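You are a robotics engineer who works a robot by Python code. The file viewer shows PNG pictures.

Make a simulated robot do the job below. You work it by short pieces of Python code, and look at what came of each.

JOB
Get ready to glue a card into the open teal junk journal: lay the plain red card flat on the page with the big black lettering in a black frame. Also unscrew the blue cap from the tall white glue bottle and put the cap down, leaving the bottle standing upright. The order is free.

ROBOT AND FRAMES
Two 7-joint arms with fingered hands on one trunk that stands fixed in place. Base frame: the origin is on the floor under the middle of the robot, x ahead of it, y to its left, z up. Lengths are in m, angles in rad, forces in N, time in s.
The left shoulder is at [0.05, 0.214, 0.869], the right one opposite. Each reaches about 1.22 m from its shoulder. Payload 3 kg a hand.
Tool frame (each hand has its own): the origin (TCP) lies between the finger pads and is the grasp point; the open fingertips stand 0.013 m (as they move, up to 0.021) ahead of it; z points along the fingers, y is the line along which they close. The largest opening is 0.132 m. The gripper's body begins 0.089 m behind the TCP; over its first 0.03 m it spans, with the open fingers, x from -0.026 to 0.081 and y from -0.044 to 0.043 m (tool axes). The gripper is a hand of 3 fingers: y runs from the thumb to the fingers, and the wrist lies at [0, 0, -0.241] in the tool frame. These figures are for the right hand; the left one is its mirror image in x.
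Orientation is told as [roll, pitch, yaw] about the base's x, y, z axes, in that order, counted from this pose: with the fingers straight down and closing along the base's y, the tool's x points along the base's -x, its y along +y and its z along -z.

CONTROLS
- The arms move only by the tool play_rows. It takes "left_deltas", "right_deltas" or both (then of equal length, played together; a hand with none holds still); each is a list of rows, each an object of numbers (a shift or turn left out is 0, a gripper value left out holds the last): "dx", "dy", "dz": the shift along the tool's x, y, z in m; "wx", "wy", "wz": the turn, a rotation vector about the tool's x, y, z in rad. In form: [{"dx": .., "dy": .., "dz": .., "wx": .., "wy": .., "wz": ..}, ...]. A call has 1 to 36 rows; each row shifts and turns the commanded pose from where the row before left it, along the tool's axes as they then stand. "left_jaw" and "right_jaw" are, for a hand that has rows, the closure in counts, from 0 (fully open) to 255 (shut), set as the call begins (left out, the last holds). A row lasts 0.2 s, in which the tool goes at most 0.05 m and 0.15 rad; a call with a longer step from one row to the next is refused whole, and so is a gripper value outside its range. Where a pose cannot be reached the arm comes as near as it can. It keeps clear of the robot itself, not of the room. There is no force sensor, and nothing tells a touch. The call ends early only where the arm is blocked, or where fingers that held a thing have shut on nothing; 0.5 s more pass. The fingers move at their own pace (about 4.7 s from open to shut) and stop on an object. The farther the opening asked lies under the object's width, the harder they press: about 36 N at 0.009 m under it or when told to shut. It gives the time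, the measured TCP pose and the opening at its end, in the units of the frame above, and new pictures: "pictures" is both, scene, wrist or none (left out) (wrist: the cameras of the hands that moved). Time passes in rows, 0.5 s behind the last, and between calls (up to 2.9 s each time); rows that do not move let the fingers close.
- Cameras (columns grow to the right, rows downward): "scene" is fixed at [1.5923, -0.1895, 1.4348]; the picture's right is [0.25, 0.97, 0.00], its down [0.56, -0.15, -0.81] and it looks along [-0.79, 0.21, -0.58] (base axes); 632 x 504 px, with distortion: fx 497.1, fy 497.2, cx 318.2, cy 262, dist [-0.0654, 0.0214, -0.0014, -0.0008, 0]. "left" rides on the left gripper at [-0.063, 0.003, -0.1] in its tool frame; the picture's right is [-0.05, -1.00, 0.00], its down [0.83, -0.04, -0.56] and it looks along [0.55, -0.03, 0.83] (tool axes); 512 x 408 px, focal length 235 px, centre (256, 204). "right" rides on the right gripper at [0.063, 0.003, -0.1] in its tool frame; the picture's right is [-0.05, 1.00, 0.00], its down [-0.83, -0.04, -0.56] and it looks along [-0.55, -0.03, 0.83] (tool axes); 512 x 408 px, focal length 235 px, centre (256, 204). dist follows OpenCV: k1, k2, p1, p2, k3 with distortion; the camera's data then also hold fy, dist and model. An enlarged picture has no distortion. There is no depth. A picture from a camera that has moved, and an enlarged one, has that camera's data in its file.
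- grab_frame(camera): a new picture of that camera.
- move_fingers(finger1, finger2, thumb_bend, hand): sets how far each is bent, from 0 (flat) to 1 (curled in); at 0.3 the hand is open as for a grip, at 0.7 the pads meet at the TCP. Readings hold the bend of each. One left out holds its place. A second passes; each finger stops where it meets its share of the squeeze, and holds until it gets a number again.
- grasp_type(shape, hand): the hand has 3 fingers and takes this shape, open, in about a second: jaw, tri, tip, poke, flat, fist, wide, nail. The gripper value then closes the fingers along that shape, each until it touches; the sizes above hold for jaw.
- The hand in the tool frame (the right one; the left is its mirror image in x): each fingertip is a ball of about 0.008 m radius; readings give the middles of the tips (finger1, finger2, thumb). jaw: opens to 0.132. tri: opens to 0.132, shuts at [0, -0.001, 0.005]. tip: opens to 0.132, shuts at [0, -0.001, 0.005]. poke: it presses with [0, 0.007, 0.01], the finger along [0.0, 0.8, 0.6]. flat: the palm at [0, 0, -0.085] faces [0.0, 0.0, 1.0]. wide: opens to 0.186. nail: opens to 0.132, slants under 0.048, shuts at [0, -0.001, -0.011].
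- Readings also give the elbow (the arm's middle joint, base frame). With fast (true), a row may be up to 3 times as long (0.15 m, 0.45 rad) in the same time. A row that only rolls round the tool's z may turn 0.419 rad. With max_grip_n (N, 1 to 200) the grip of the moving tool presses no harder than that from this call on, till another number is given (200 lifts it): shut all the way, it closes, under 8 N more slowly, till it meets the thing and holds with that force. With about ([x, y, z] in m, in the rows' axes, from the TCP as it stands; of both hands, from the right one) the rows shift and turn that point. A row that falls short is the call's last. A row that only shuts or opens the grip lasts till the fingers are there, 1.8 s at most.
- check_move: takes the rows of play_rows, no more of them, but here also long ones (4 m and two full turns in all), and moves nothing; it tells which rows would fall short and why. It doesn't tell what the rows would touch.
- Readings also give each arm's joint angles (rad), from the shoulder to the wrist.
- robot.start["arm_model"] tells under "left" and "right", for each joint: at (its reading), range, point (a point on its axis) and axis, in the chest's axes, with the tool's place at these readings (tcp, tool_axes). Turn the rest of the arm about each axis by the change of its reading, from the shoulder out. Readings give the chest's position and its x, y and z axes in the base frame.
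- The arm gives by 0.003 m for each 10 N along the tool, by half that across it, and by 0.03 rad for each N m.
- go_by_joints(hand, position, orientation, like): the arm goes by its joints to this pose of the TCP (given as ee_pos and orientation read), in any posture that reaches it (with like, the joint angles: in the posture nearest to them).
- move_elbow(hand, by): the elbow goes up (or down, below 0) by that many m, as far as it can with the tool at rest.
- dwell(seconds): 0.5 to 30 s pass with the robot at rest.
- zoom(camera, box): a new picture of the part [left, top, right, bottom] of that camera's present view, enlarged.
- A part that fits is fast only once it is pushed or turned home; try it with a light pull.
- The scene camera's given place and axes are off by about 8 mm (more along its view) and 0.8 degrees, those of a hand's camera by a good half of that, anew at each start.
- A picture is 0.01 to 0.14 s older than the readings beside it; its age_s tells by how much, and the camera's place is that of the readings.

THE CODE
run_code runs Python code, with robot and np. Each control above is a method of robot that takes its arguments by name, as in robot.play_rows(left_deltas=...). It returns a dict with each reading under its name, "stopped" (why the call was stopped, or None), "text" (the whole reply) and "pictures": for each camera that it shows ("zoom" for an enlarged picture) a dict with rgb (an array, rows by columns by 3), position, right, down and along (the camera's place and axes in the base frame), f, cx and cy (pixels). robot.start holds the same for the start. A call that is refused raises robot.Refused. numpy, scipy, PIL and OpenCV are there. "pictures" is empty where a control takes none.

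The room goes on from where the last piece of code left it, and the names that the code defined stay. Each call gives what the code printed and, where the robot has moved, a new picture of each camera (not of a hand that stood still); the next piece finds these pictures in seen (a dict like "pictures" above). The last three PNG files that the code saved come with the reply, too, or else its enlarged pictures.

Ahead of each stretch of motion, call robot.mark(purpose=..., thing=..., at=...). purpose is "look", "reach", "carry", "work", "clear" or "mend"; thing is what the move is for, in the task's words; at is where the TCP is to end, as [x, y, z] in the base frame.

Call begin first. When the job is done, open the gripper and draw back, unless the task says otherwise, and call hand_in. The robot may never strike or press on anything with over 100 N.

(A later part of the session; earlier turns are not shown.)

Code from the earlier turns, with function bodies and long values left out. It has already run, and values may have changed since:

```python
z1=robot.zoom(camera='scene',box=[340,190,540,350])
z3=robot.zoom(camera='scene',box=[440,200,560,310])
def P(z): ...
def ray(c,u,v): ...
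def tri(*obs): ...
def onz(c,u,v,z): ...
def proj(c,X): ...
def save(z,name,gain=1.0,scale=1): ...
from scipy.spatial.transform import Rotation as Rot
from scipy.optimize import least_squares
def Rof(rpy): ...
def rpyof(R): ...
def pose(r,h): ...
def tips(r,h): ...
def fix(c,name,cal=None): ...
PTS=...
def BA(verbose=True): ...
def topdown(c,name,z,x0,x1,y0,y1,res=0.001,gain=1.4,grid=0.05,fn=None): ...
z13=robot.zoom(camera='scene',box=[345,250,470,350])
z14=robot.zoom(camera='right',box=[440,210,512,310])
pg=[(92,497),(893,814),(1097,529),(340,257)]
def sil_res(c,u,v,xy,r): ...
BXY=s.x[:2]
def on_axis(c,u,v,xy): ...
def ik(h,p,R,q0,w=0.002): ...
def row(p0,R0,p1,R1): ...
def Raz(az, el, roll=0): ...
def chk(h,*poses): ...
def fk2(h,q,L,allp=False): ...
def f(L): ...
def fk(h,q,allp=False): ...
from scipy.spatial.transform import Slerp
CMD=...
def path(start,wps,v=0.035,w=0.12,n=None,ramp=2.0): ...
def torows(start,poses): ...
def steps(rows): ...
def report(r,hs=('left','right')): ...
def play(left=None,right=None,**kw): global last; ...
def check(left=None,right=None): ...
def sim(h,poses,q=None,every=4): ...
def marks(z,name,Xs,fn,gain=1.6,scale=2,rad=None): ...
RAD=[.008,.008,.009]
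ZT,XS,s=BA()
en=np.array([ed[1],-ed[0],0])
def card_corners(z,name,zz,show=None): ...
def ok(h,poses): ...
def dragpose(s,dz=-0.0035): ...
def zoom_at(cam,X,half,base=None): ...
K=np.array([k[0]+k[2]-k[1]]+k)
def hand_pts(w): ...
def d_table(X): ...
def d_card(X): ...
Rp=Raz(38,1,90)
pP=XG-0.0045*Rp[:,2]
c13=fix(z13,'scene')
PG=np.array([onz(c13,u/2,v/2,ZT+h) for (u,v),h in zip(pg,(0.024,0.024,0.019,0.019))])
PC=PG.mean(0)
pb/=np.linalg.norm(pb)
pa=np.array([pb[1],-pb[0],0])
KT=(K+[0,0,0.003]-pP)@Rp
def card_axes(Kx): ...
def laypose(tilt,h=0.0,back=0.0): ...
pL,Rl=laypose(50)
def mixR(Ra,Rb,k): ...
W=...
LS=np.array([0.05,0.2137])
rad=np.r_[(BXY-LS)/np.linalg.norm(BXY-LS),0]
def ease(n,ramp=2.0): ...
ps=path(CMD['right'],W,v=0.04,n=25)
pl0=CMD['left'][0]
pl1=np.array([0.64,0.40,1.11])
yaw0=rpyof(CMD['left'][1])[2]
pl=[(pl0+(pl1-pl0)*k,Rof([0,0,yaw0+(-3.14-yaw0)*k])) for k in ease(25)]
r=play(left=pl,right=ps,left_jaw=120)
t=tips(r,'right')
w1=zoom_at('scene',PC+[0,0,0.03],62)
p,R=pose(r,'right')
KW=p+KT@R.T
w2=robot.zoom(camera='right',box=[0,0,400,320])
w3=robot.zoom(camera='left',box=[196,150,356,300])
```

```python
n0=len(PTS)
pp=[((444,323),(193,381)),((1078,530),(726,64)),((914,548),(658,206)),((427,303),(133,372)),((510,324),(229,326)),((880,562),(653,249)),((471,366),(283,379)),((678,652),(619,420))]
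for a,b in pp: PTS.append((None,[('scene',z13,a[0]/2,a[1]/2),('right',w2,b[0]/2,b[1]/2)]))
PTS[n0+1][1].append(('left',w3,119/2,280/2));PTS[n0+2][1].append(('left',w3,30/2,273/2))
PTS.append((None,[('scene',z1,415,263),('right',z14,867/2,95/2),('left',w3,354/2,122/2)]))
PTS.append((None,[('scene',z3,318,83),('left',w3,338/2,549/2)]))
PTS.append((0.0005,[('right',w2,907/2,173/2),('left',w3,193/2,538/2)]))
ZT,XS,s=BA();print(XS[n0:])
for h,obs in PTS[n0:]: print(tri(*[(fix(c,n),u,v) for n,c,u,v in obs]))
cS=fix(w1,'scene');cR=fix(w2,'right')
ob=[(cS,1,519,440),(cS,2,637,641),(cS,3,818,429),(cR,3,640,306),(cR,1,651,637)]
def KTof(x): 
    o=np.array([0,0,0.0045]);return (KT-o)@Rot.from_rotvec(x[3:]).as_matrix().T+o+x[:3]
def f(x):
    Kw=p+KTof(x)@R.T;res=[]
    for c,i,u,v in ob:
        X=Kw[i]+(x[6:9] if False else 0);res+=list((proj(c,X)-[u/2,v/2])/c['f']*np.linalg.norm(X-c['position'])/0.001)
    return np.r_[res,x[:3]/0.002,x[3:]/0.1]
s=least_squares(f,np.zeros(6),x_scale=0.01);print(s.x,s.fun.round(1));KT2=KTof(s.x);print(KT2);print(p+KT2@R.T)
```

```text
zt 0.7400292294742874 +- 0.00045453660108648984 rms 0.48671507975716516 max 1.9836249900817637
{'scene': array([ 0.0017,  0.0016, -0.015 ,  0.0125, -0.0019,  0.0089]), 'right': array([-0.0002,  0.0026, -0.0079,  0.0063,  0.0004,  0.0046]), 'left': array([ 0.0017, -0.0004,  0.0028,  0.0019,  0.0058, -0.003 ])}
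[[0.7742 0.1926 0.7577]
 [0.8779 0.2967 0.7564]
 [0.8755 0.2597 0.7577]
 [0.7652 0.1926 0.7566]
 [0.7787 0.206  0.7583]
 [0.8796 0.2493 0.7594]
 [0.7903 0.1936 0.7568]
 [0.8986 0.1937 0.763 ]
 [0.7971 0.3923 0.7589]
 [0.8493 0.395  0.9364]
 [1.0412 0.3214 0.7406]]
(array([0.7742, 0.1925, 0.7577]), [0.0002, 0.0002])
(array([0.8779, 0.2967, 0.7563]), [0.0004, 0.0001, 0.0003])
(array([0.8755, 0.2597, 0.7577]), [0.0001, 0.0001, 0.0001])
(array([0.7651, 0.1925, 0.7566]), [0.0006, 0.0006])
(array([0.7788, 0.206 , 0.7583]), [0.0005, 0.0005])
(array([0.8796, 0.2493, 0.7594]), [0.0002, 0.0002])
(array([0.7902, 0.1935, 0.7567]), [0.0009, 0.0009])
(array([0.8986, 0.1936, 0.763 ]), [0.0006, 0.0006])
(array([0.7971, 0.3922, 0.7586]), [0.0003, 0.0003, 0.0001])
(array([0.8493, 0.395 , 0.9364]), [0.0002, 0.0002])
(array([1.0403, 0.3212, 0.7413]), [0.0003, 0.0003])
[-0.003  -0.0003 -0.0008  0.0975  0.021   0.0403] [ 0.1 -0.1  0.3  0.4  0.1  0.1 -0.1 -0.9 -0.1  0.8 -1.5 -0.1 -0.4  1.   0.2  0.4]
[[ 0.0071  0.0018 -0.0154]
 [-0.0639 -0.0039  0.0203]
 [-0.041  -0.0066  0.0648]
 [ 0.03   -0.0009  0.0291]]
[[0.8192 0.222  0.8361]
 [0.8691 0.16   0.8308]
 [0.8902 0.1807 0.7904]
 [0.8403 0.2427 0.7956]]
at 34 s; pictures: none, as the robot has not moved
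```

```python
def on_toolx(c,u,v,x):
    o,d=ray(c,u,v);o=R.T@(o-p);d=R.T@d;return o+d*(x-o[0])/d[0]
print('thumb DIP',on_toolx(cS,582/2,272/2,-0.011),'PIP',on_toolx(cS,472/2,183/2,-0.012),'finger DIP',on_toolx(cS,708/2,246/2,-0.021),'PIP',on_toolx(cS,722/2,76/2,-0.022))
Q=XS[n0:n0+8];A=np.c_[np.ones(8),(Q-PC)@np.r_[pa[:2],0]];co=np.linalg.lstsq(A,Q[:,2],rcond=None)[0];print(co)
c13=fix(z13,'scene');PG=np.array([onz(c13,u/2,v/2,co[0]+co[1]*a) for (u,v),a in zip(pg,(0.056,0.056,-0.056,-0.056))]);PCt=PG.mean(0);print(PG,PCt)
pa=np.array([pb[1],-pb[0],co[1]*0.7]);pa/=np.linalg.norm(pa);PC=PCt+0.005*pb
KT=KT2
pL,Rl=laypose(54,h=0.001);print(pL,Rl[:,2],pL+KT@Rl.T)
for nm,q,rr in (('DIP',on_toolx(cS,582/2,272/2,-0.011),0.009),('PIP',on_toolx(cS,472/2,183/2,-0.012),0.0105)):
    q=q*[0,1,1]+[0.011,-0.005,0];print(nm,(pL+Rl@q)[2]-rr-co[0])
```

```text
thumb DIP [-0.011  -0.0185 -0.0142] PIP [-0.012  -0.0397 -0.0401] finger DIP [-0.021   0.0219 -0.0093] PIP [-0.022   0.0373 -0.0408]
[0.7604 0.0667]
[[0.8196 0.093  0.7642]
 [0.9565 0.2147 0.7642]
 [0.8791 0.3009 0.7567]
 [0.7427 0.1792 0.7567]] [0.8495 0.1969 0.7604]
[0.8359 0.222  0.792 ] [ 0.758   0.0336 -0.6514] [[0.8223 0.2283 0.8001]
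 [0.8752 0.1688 0.8038]
 [0.8984 0.1872 0.7633]
 [0.8454 0.2466 0.7596]]
DIP 0.012390331366841978
PIP 0.014521343991746538
at 34 s; pictures: none, as the robot has not moved
```

```python
pL,Rl=laypose(47,h=0.0012)
ps=path(CMD['right'],[(pL,Rl)],v=0.01,w=0.05)
check(right=ps)
robot.mark(purpose='carry',thing='plain red card',at=[float(x) for x in pL])
r=play(right=ps)
t=tips(r,'right');p,R=pose(r,'right');KW=p+KT@R.T;print(t,KW)
w1=zoom_at('scene',PC+[0,0,0.02],55);marks(w1,'scene',list(KW),'b.png',1.7)
w2=robot.zoom(camera='right',box=[120,60,360,260]);marks(w2,'right',list(KW),'a.png',2.0)
```

```text
[(6, np.float64(0.0098), np.float64(0.043))]
every row is in reach
right fingertips at the last pose, as now bent (base frame): [[0.837, 0.234, 0.786], [0.845, 0.213, 0.795], [0.834, 0.216, 0.782]]
t 35.7 stopped None
right pos [0.834  0.221  0.7892] err mm [0.7 1.6 0.1] rot err [-0.001 -0.001  0.004] w 0.0 bend [0.7, 0.71, 0.7]
  tips [[0.0119, 0.0078, 0.0047], [-0.0114, 0.0066, 0.0043], [-0.0003, -0.007, 0.0038]] q [-0.164, 0.398, -0.398, 0.239, 1.997, -0.161, -1.805] elbow [0.4428, 0.0789, 1.1042]
[[0.8368 0.2356 0.7873]
 [0.8447 0.2154 0.796 ]
 [0.8341 0.2173 0.7821]] [[0.8196 0.2266 0.7965]
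 [0.8728 0.1673 0.8003]
 [0.8992 0.189  0.7637]
 [0.8461 0.2482 0.7599]]
at 36 s; pictures: scene, right, b.png, a.png
```

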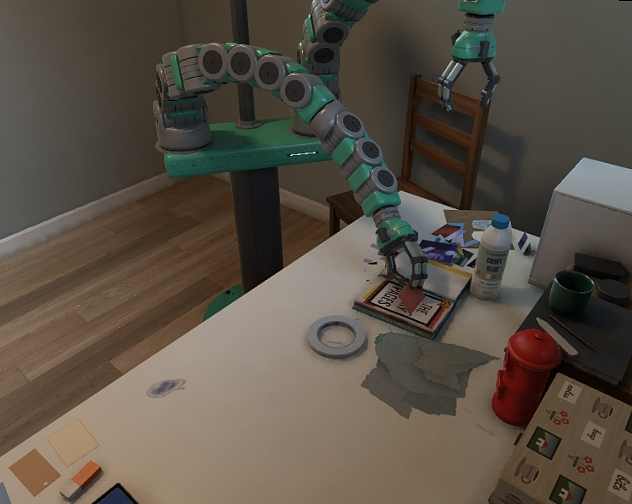

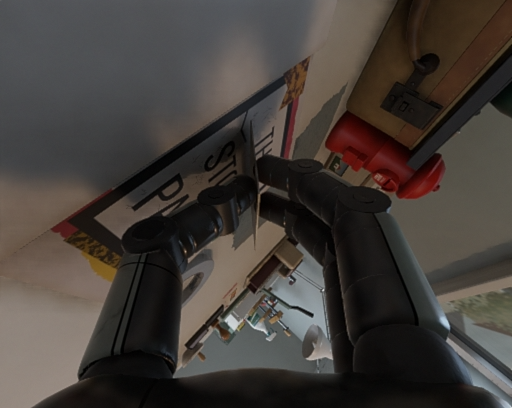

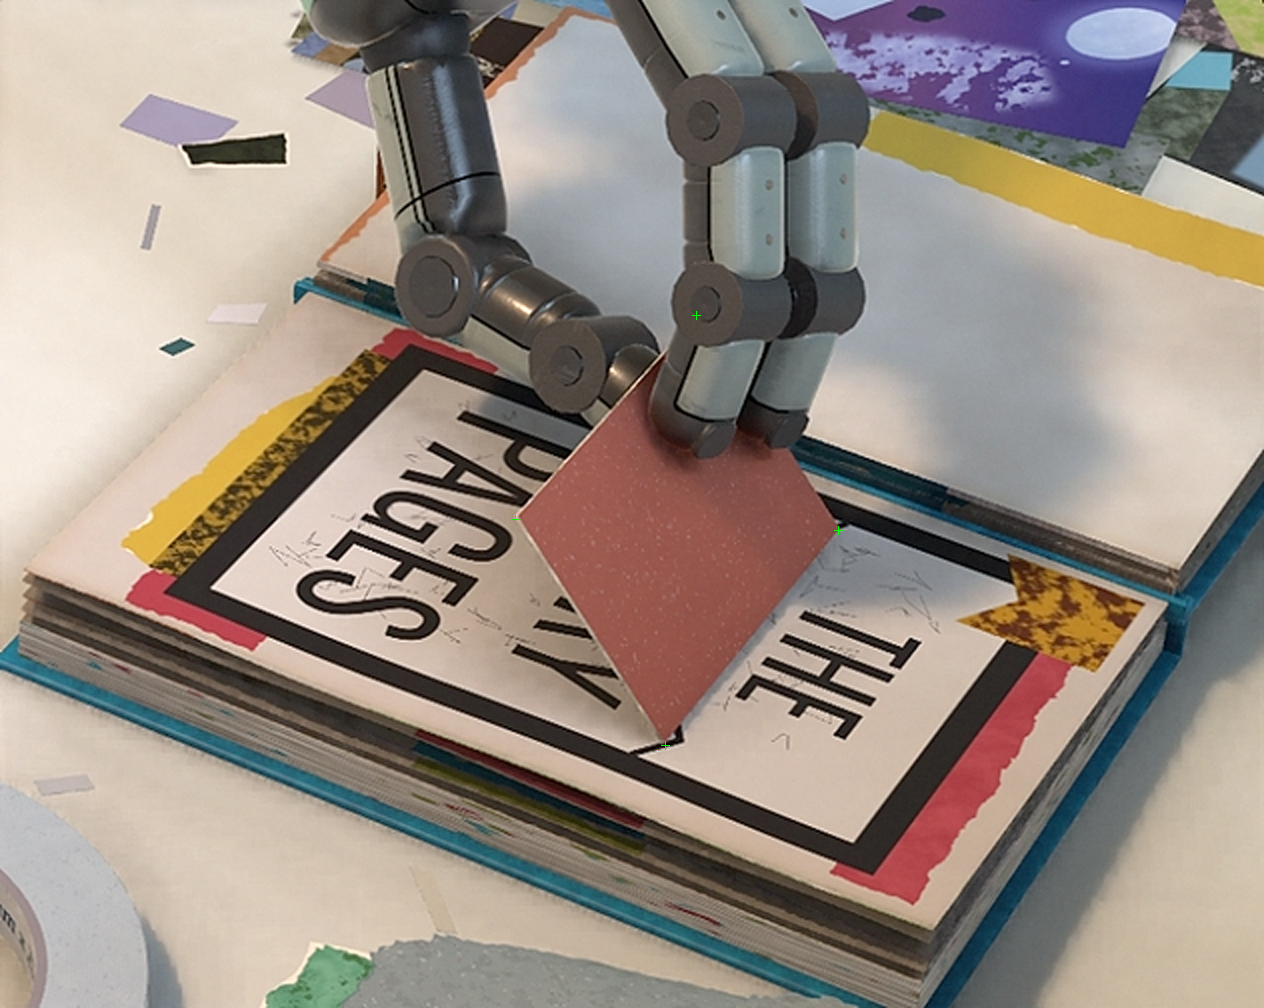

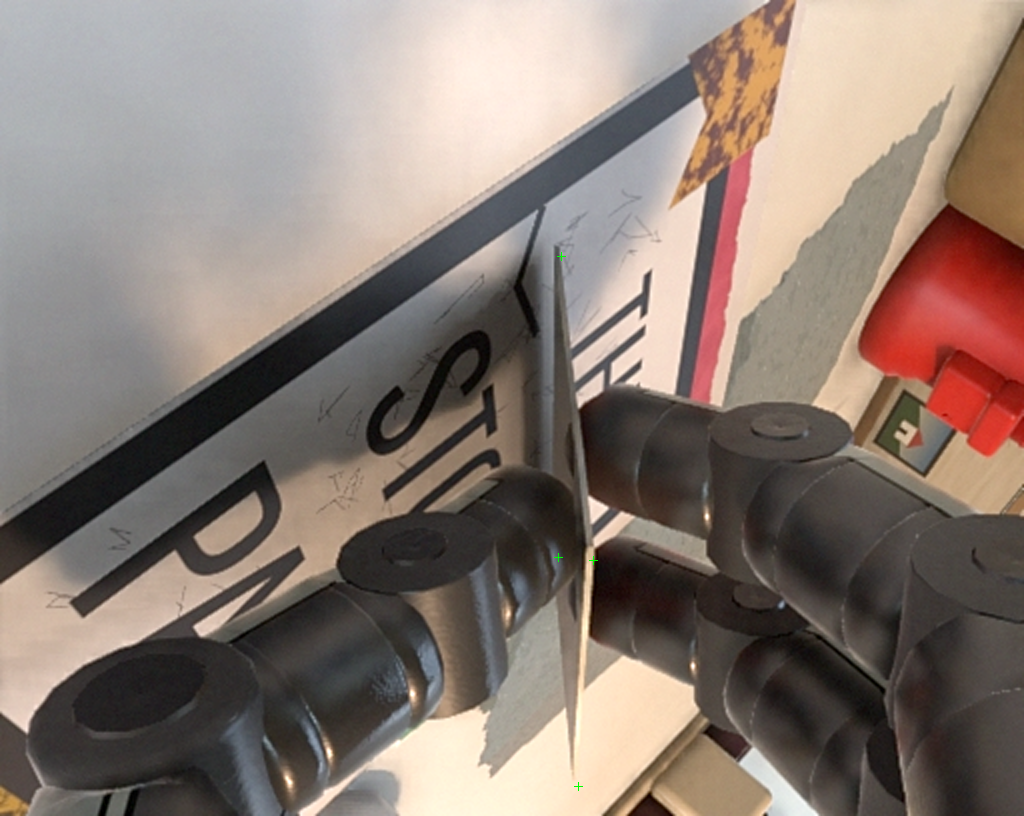

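```python
pR=pL+0.002*pa+[0,0,-0.0012]
ps=[(pR,Rl)]*3+[(pR-s*pb+[0,0,h],Rl) for s,h in ((0.002,0),(0.007,0),(0.014,0),(0.022,0),(0.030,0.001),(0.037,0.005),(0.042,0.012),(0.044,0.017))]
check(right=ps)
robot.mark(purpose='clear',thing='plain red card',at=[float(x) for x in ps[-1][0]])
r=play(right=ps,right_jaw=226)
w1=zoom_at('scene',PC+[0,0,0.01],58);marks(w1,'scene',list(PG),'b.png',1.7)
```

```text
[(11, np.float64(0.0086), np.float64(0.0))]
every row is in reach
right fingertips at the last pose, as now bent (base frame): [[0.805, 0.203, 0.803], [0.814, 0.182, 0.811], [0.802, 0.185, 0.798]]
t 38.3 stopped None
right pos [0.8016 0.1891 0.8058] err mm [-0.1  0.4  0.8] rot err [ 0.    -0.003  0.006] w 0.0137 bend [0.66, 0.66, 0.66]
  tips [[0.0116, 0.015, 0.0047], [-0.0116, 0.0161, 0.0047], [0.0, -0.0166, 0.0042]] q [-0.099, 0.339, -0.489, 0.291, 2.012, -0.12, -1.618] elbow [0.4071, 0.0747, 1.1346]
at 38 s; pictures: scene, right, b.png
```

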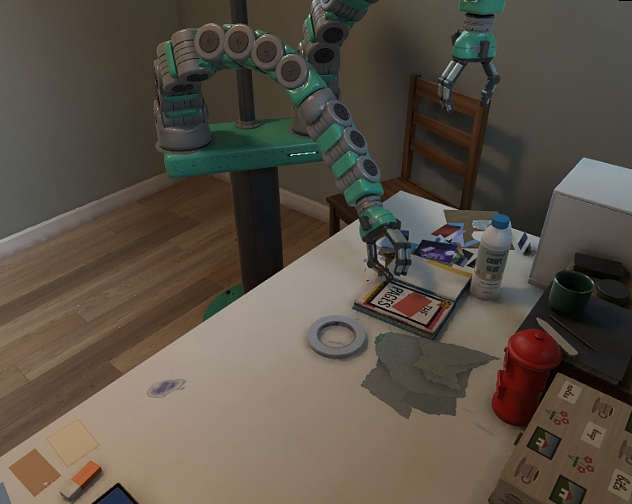

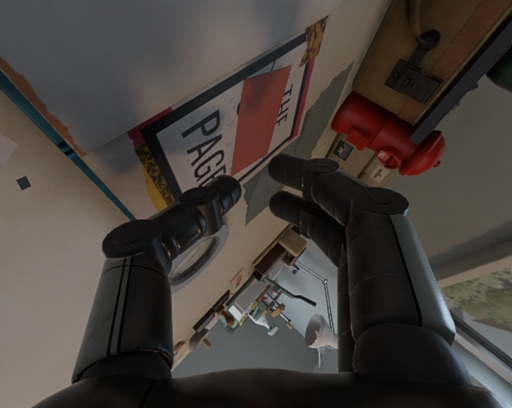

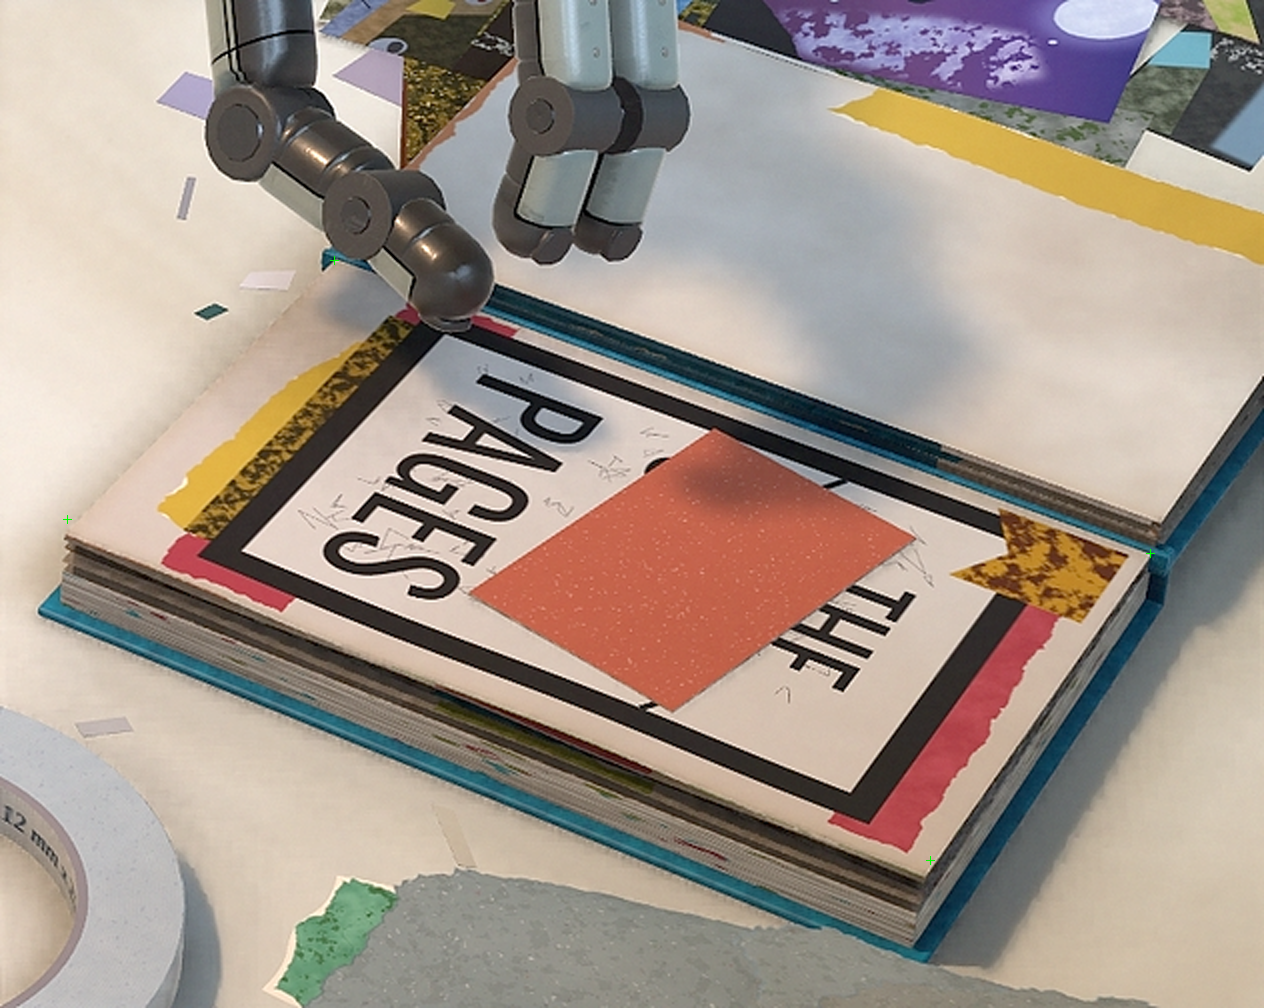

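```python
c3=fix(z3,'scene');c14=fix(z14,'right');cw=fix(w3,'left')
obs=[(c3,216,220),(c3,186,350),(c3,177,400),(c3,360,215),(c3,322,368),(c3,309,425),(c14,745/2,382/2),(c14,905/2,540/2),(c14,830/2,139/2),(c14,975/2,247/2),(cw,270/2,290/2),(cw,260/2,370/2),(cw,434/2,300/2),(cw,435/2,380/2)]
s=least_squares(lambda x:[sil_res(*o,x[:2],x[2]) for o in obs],[0.84,0.40,0.033]);print(s.x,s.fun)
BXY=(s.x[:2]+XS[n0+9][:2])/2;ZC=XS[n0+9][2];print(BXY,ZC)
p0,R0_=CMD['right']
tiltv=np.radians(8)*np.cross(rad,[0,0,1]);B0=np.r_[BXY,ZT]
def held(P_,R_,k,lift):
    T=Rot.from_rotvec(tiltv*k).as_matrix();return (B0+[0,0,lift]+0.003*k*pb+T@(P_-B0),T@R_)
for roll,el in ((0,17),(180,12)):
    Rb=Raz(37,el,roll);ah=np.r_[Rb[:2,2],0];ah/=np.linalg.norm(ah)
    pG=np.r_[BXY,0.835]-0.003*ah
    W=[(p0+[-0.008,0.02,0.045],mixR(R0_,Rb,0.2)),(pG-0.105*ah+[0.02,-0.03,0.03],mixR(R0_,Rb,0.8)),(pG-0.06*ah+[0,0,0.005],Rb)]
    ps=path(CMD['right'],W,v=0.025,w=0.11)
    check(right=ps+[(pG,Rb),held(pG,Rb,1,0.012)])
    for i,(p,R) in enumerate(ps):
        H=hand_pts(min(0.132,0.014+0.028*0.2*(i+2)));X=p+H[:,:3]@R.T
        if i%2==0 or i==len(ps)-1: print(i,p,(X[:,2]-H[:,3]-0.762).min().round(3),(np.linalg.norm(X[:,:2]-BXY,axis=1)-H[:,3]-0.032).min().round(3))
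```

```text
[0.8488 0.3953 0.0312] [-0.0004  0.0007 -0.0001 -0.0003  0.0002  0.0009 -0.0008  0.0008  0.0001  0.0006  0.0002 -0.0006 -0.0003 -0.001 ]
[0.849  0.3951] 0.9364254000237864
[(17, np.float64(0.0602), np.float64(0.14))]
every row is in reach
right fingertips at the last pose, as now bent (base frame): [[0.83, 0.405, 0.832], [0.833, 0.409, 0.856], [0.849, 0.382, 0.846]]
0 [0.8009 0.1904 0.8104] 0.018 0.139
2 [0.7952 0.2035 0.8448] 0.051 0.128
4 [0.7909 0.2216 0.855 ] 0.06 0.11
6 [0.7871 0.242  0.8604] 0.066 0.09
8 [0.7842 0.2657 0.8637] 0.06 0.071
10 [0.7828 0.294  0.865 ] 0.055 0.054
12 [0.7904 0.333  0.8529] 0.039 0.04
14 [0.7987 0.3572 0.84  ] 0.026 0.04
[(22, np.float64(0.0602), np.float64(0.14))]
every row is in reach
right fingertips at the last pose, as now bent (base frame): [[0.85, 0.384, 0.858], [0.849, 0.382, 0.834], [0.83, 0.407, 0.845]]
0 [0.8011 0.1899 0.8089] 0.016 0.141
2 [0.7968 0.199  0.8358] 0.038 0.138
4 [0.7931 0.2113 0.8511] 0.049 0.128
6 [0.7902 0.2248 0.8561] 0.05 0.12
8 [0.7875 0.2395 0.8599] 0.052 0.114
10 [0.7852 0.2559 0.8626] 0.056 0.107
12 [0.7835 0.2744 0.8643] 0.061 0.09
14 [0.7828 0.2956 0.865 ] 0.069 0.075
16 [0.7871 0.3227 0.8581] 0.071 0.06
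18 [0.7972 0.3528 0.8423] 0.06 0.051
19 [0.7987 0.3572 0.84  ] 0.056 0.051
at 38 s; pictures: scene
```

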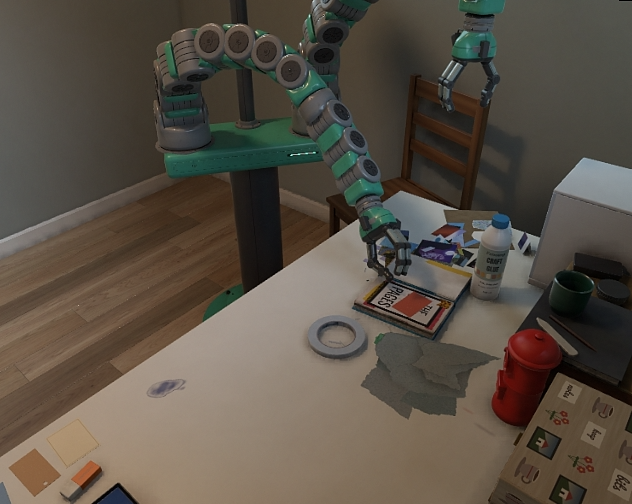

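```python
Rb=Raz(37,17,0);ah=np.r_[Rb[:2,2],0];ah/=np.linalg.norm(ah)
pG=np.r_[BXY,0.837]+0.0*ah
W=[(p0+[-0.008,0.02,0.04],mixR(R0_,Rb,0.2)),(pG-0.105*ah+[0.02,-0.03,0.022],mixR(R0_,Rb,0.8)),(pG-0.055*ah+[0,0,0.004],Rb)]
ps=path(CMD['right'],W,v=0.025,w=0.11)
check(right=ps+[(pG,Rb)])
robot.mark(purpose='reach',thing='tall white glue bottle',at=[float(x) for x in pG])
r=play(right=ps,right_jaw=58,max_grip_n=200)
t=tips(r,'right');print(t)
def circ(c,rr,ax=(0,0,1),n=12):
    ax=np.array(ax,float);e=np.cross(ax,[0,1,0]);e/=np.linalg.norm(e);g=np.cross(ax,e);return [np.array(c)+rr*(np.cos(a)*e+np.sin(a)*g) for a in np.arange(n)*2*np.pi/n]
BM=circ(np.r_[BXY,0.7915],0.0312)+circ(np.r_[BXY,0.869],0.0312)+circ(np.r_[BXY,ZC],0.017)
w1=zoom_at('scene',pG,75);marks(w1,'scene',list(t)+BM,'b.png',1.7,rad=RAD)
w2=robot.grab_frame(camera='right')['pictures']['right'];marks(w2,'right',list(t)+BM,'a.png',2.0,rad=RAD)
```

```text
[(16, np.float64(0.0551), np.float64(0.111))]
every row is in reach
right fingertips at the last pose, as now bent (base frame): [[0.842, 0.408, 0.824], [0.847, 0.412, 0.847], [0.862, 0.385, 0.836]]
t 41.8 stopped None
right pos [0.8061 0.3622 0.841 ] err mm [1.  0.2 0. ] rot err [-0.001  0.001 -0.003] w 0.1023 bend [0.39, 0.39, 0.4]
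  tips [[0.0117, 0.0585, 0.0065], [-0.0125, 0.0587, 0.0061], [0.0001, -0.0595, 0.0041]] q [-0.138, 0.408, -0.424, 0.255, 0.494, -0.152, -1.677] elbow [0.4413, 0.0781, 1.0845]
[[0.7732 0.4107 0.8279]
 [0.7785 0.4149 0.8511]
 [0.8449 0.3169 0.8397]]
at 42 s; pictures: scene, right, b.png, a.png
```

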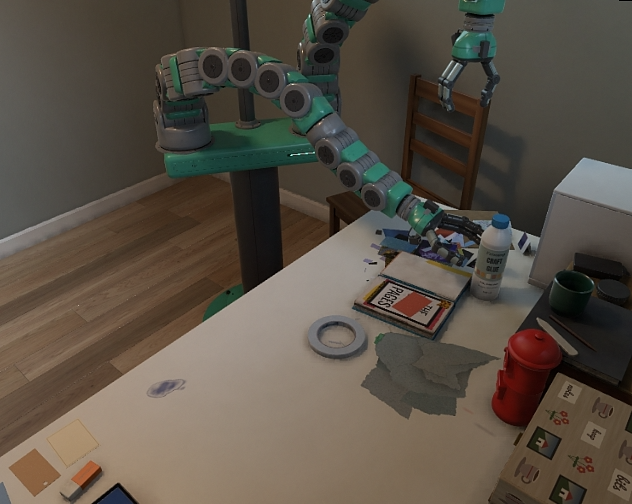

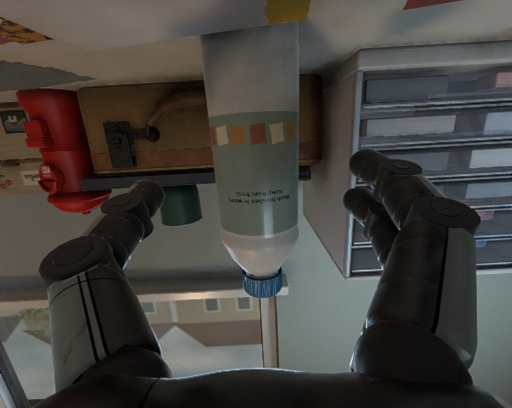

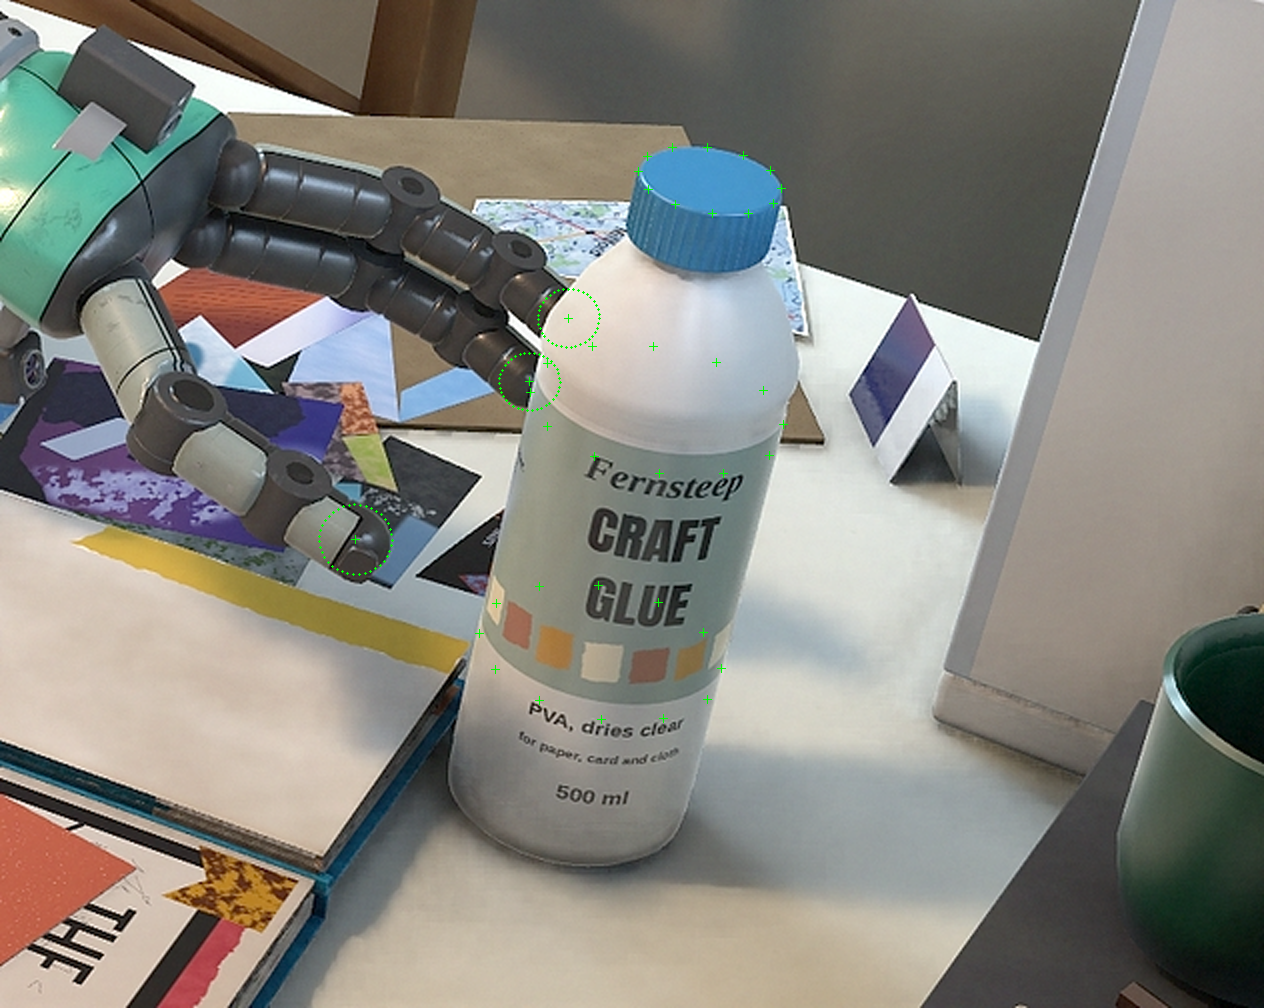

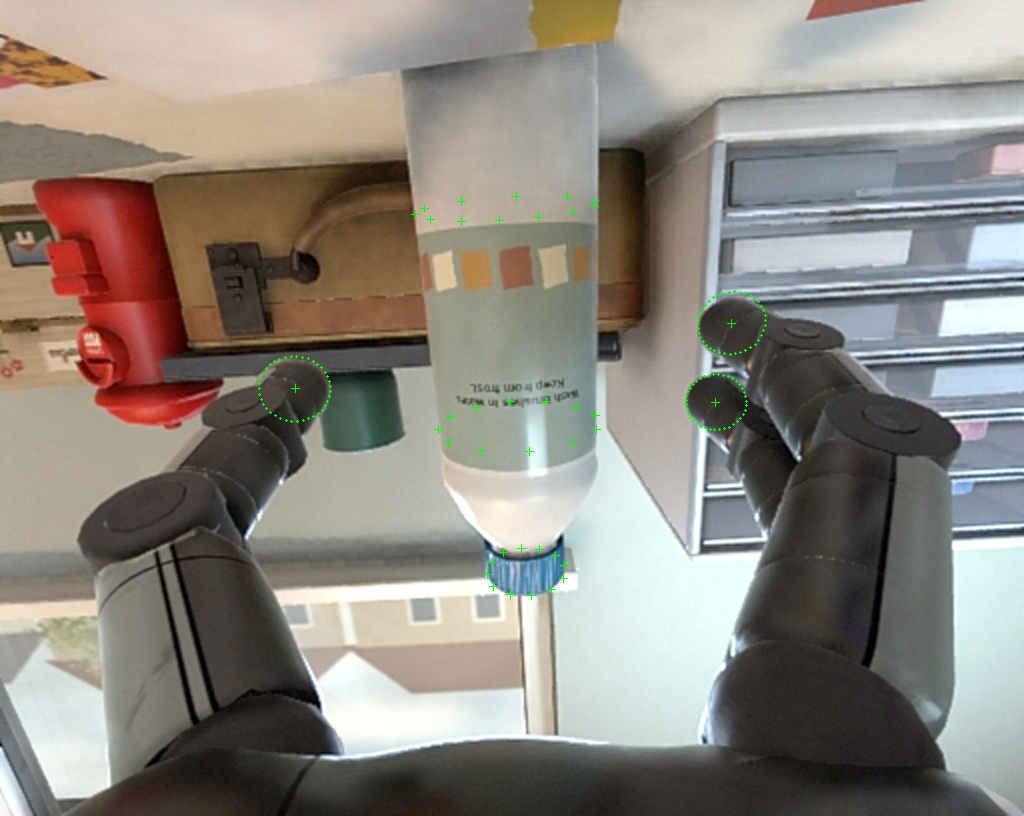

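```python
ps=path(CMD['right'],[(pG,Rb)],v=0.018,ramp=1.5)
r=play(right=ps,right_jaw=105)
r=play(right=[(pG,Rb)],right_jaw=255)
t=tips(r,'right');print(t,np.linalg.norm(t[:,:2]-BXY,axis=1));rG=r
w1=zoom_at('scene',pG,75);marks(w1,'scene',list(t)+BM,'b.png',1.7,rad=RAD)
wG=robot.grab_frame(camera='right')['pictures']['right'];marks(wG,'right',list(t)+BM,'a.png',2.0,rad=RAD)
```

```text
t 43.3 stopped None
right pos [0.8485 0.3945 0.8364] err mm [-0.5 -0.6 -0.6] rot err [-0.     0.002 -0.002] w 0.0765 bend [0.47, 0.47, 0.47]
  tips [[0.0121, 0.0468, 0.0052], [-0.0117, 0.0458, 0.0049], [0.0002, -0.0478, 0.0038]] q [-0.293, 0.464, -0.271, 0.19, 0.473, -0.108, -1.88] elbow [0.4761, 0.0901, 1.0551]
t 44.8 stopped None
right pos [0.8504 0.3929 0.8364] err mm [ 1.4 -2.2 -0.6] rot err [-0.     0.002 -0.002] w 0.0542 bend [0.53, 0.53, 0.54]
  tips [[0.0125, 0.0361, 0.0051], [-0.0114, 0.0358, 0.005], [-0.0002, -0.0347, 0.0049]] q [-0.295, 0.464, -0.269, 0.19, 0.473, -0.108, -1.881] elbow [0.4761, 0.0901, 1.0551]
[[0.8297 0.4225 0.823 ]
 [0.8354 0.4264 0.8459]
 [0.875  0.368  0.8351]] [0.0335 0.0341 0.0376]
at 45 s; pictures: scene, right, b.png, a.png
```

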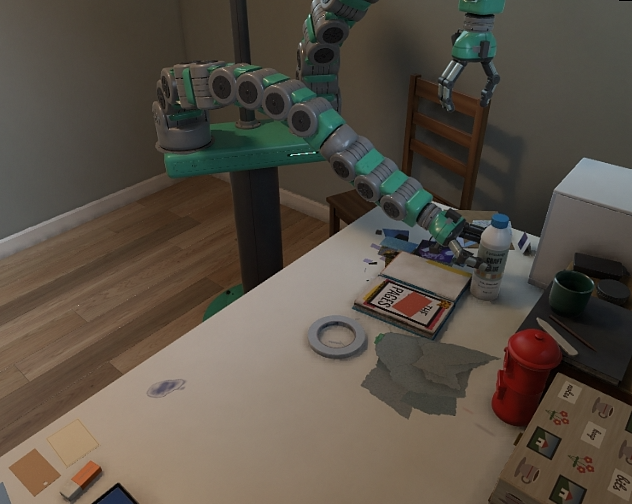

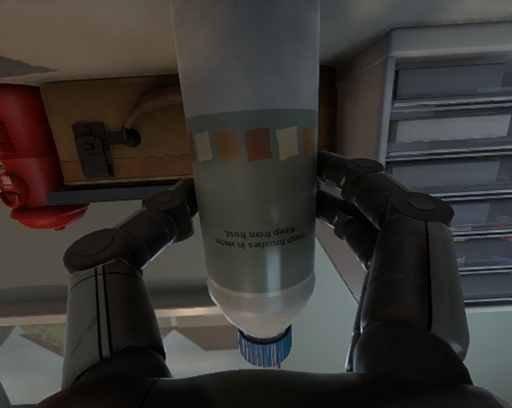

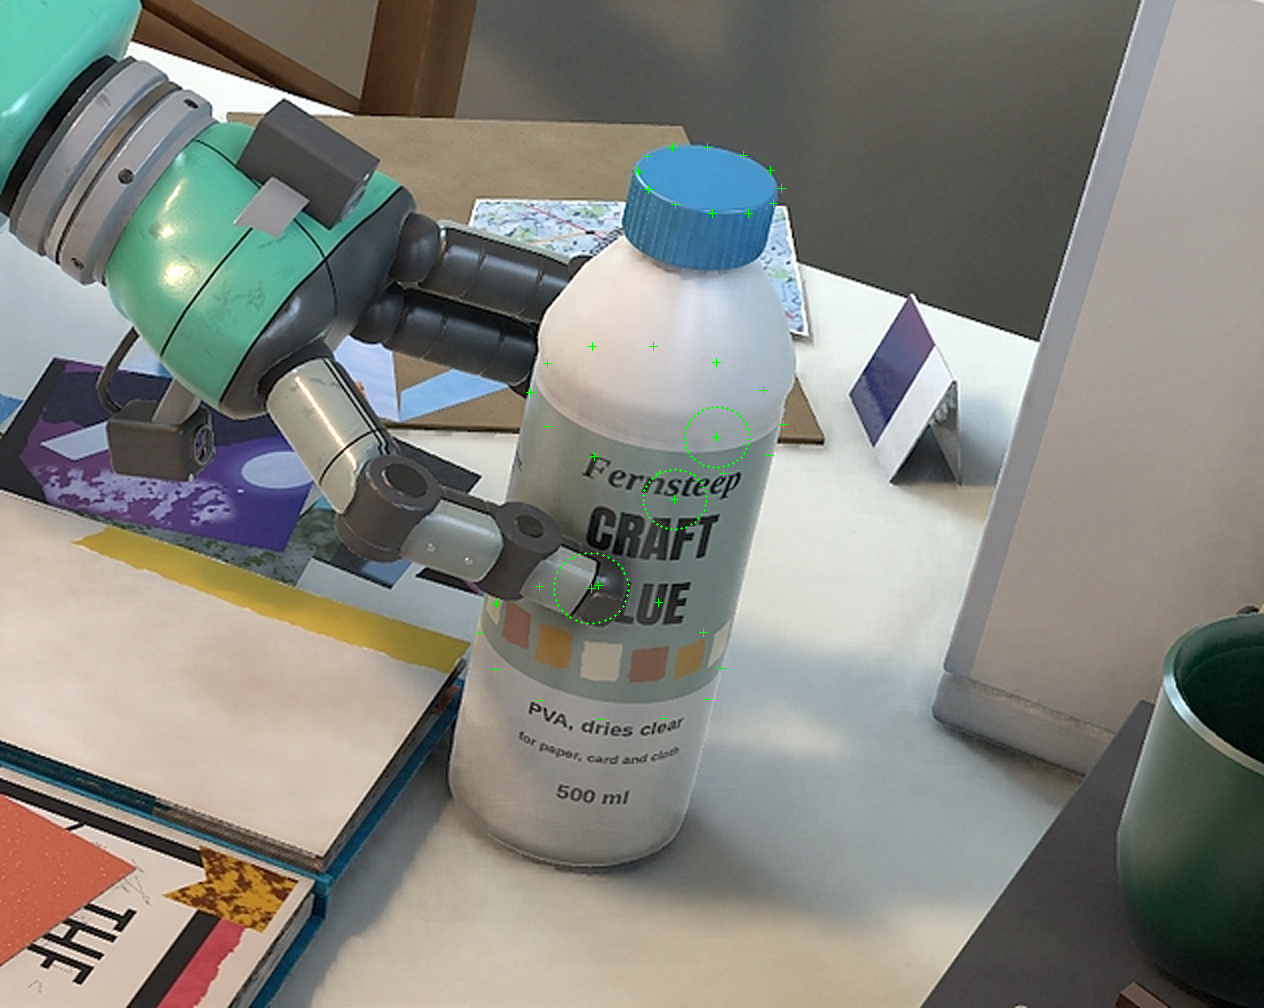

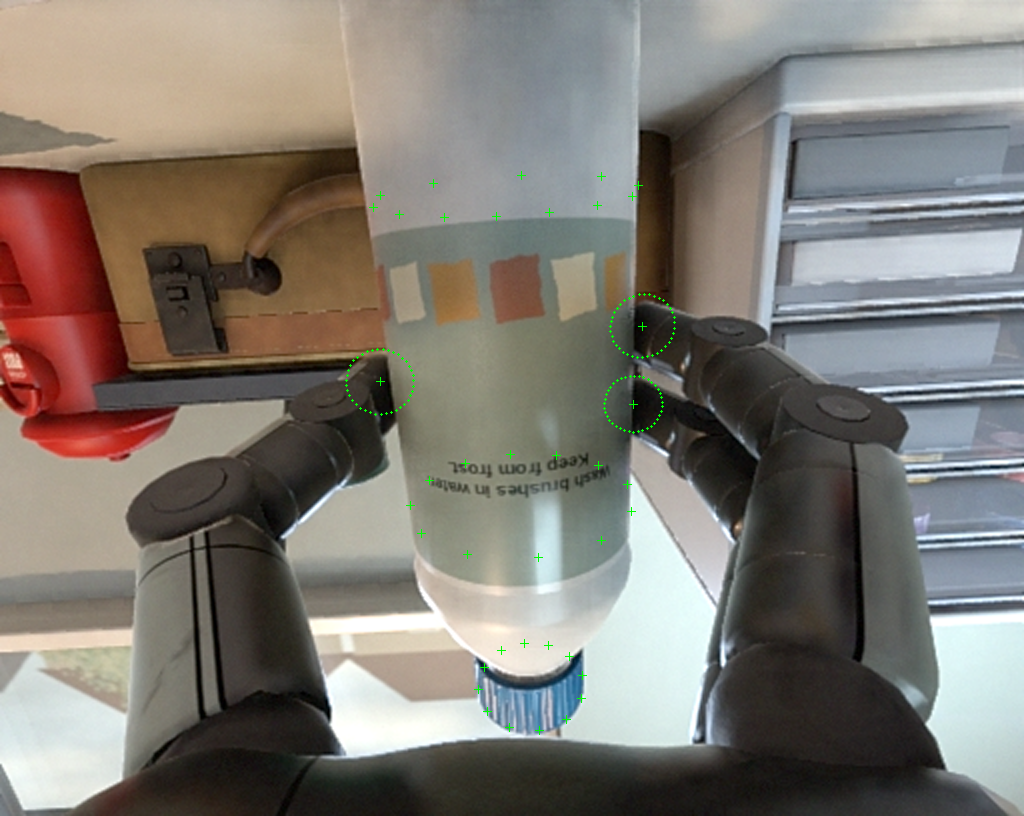

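```python
tiltv=np.radians(9)*np.cross(rad,[0,0,1]);T=Rot.from_rotvec(tiltv).as_matrix();ax=T[:,2]
LIFT=0.014
capT=held(np.r_[BXY,ZC],np.eye(3),1,LIFT)[0];print(capT,ax)
def RL(yaw): return T@Rof([0,0,yaw])
Y0=-4.05
n=14
pl=path(CMD['left'],[(capT+0.085*ax-0.035*rad,mixR(CMD['left'][1],RL(Y0),0.8)),(capT+0.035*ax,RL(Y0),0.02)],v=0.025,n=n)
pr=[held(pG,Rb,np.clip((k-0.15)/0.65,0,1),LIFT*min(1,k/0.45)) for k in ease(n)]
check(left=pl,right=pr)
more=[(capT-0.004*ax,RL(y)) for y in np.linspace(Y0,1.6,12)]+[(capT+0.04*ax,RL(1.6))]
check(left=pl+more,right=pr+[pr[-1]]*len(more))
```

```text
[0.8213 0.3903 0.948 ] [-0.1525 -0.035   0.9877]
[(14, np.float64(0.0223), np.float64(0.115)), (14, np.float64(0.003), np.float64(0.02))]
every row is in reach
left fingertips at the last pose, as now bent (base frame): [[0.776, 0.373, 0.972], [0.791, 0.354, 0.973], [0.851, 0.416, 0.986]]
right fingertips at the last pose, as now bent (base frame): [[0.819, 0.424, 0.835], [0.821, 0.427, 0.858], [0.861, 0.368, 0.851]]
[(27, np.float64(0.044), np.float64(0.514)), (27, np.float64(0.003), np.float64(0.02))]
every row is in reach
left fingertips at the last pose, as now bent (base frame): [[0.773, 0.4, 0.977], [0.774, 0.376, 0.977], [0.859, 0.39, 0.991]]
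right fingertips at the last pose, as now bent (base frame): [[0.819, 0.424, 0.835], [0.821, 0.427, 0.858], [0.861, 0.368, 0.851]]
at 45 s; pictures: scene
```

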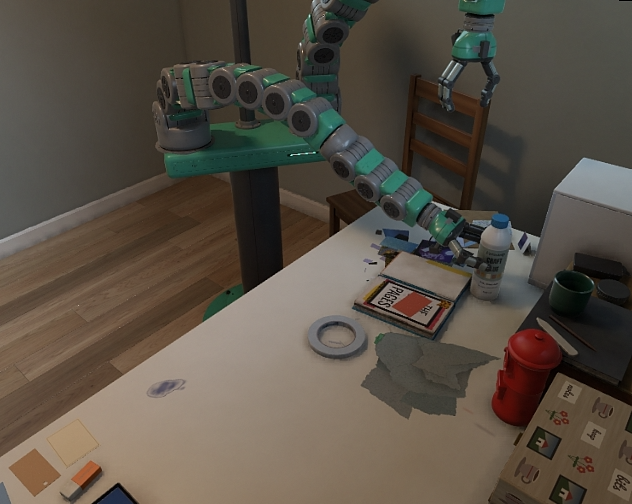

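```python
robot.mark(purpose='reach',thing='blue cap',at=[float(x) for x in capT-0.004*ax])
r=play(left=pl,right=pr,left_jaw=145)
tl=tips(r,'left')
BM2=[held(X,np.eye(3),1,LIFT)[0] for X in BM+circ(np.r_[BXY,ZT],0.029)]
w1=zoom_at('scene',capT-[0,0,0.07],90);marks(w1,'scene',list(tl)+BM2,'b.png',1.7,rad=RAD)
w2=robot.grab_frame(camera='right')['pictures']['right'];marks(w2,'right',BM2,'a.png',2.0)
w3=robot.zoom(camera='left',box=[130,20,380,230]);marks(w3,'left',list(tl)+BM2+[capT],'c.png',1.6,rad=RAD)
```

```text
t 48.1 stopped None
left pos [0.8168 0.3905 0.9844] err mm [0.8 1.5 1.8] rot err [-0.001 -0.002  0.003] w 0.0569 bend [0.53, 0.53, 0.53]
  tips [[-0.0124, 0.0359, 0.0051], [0.0118, 0.0356, 0.0051], [0.0009, -0.0368, 0.0041]] q [0.007, 0.368, 0.138, 0.042, -0.117, 0.564, -2.761] elbow [0.5319, 0.3094, 1.2629]
right pos [0.838  0.3943 0.85  ] err mm [1.5 0.6 0.2] rot err [-0.    -0.004  0.001] w 0.0542 bend [0.53, 0.54, 0.54]
  tips [[0.0125, 0.0361, 0.0051], [-0.0123, 0.035, 0.0048], [-0.0002, -0.0347, 0.0049]] q [-0.253, 0.464, -0.318, 0.215, 0.429, -0.192, -1.859] elbow [0.4616, 0.0889, 1.0411]
at 48 s; pictures: scene, right, left, b.png, a.png, c.png
```

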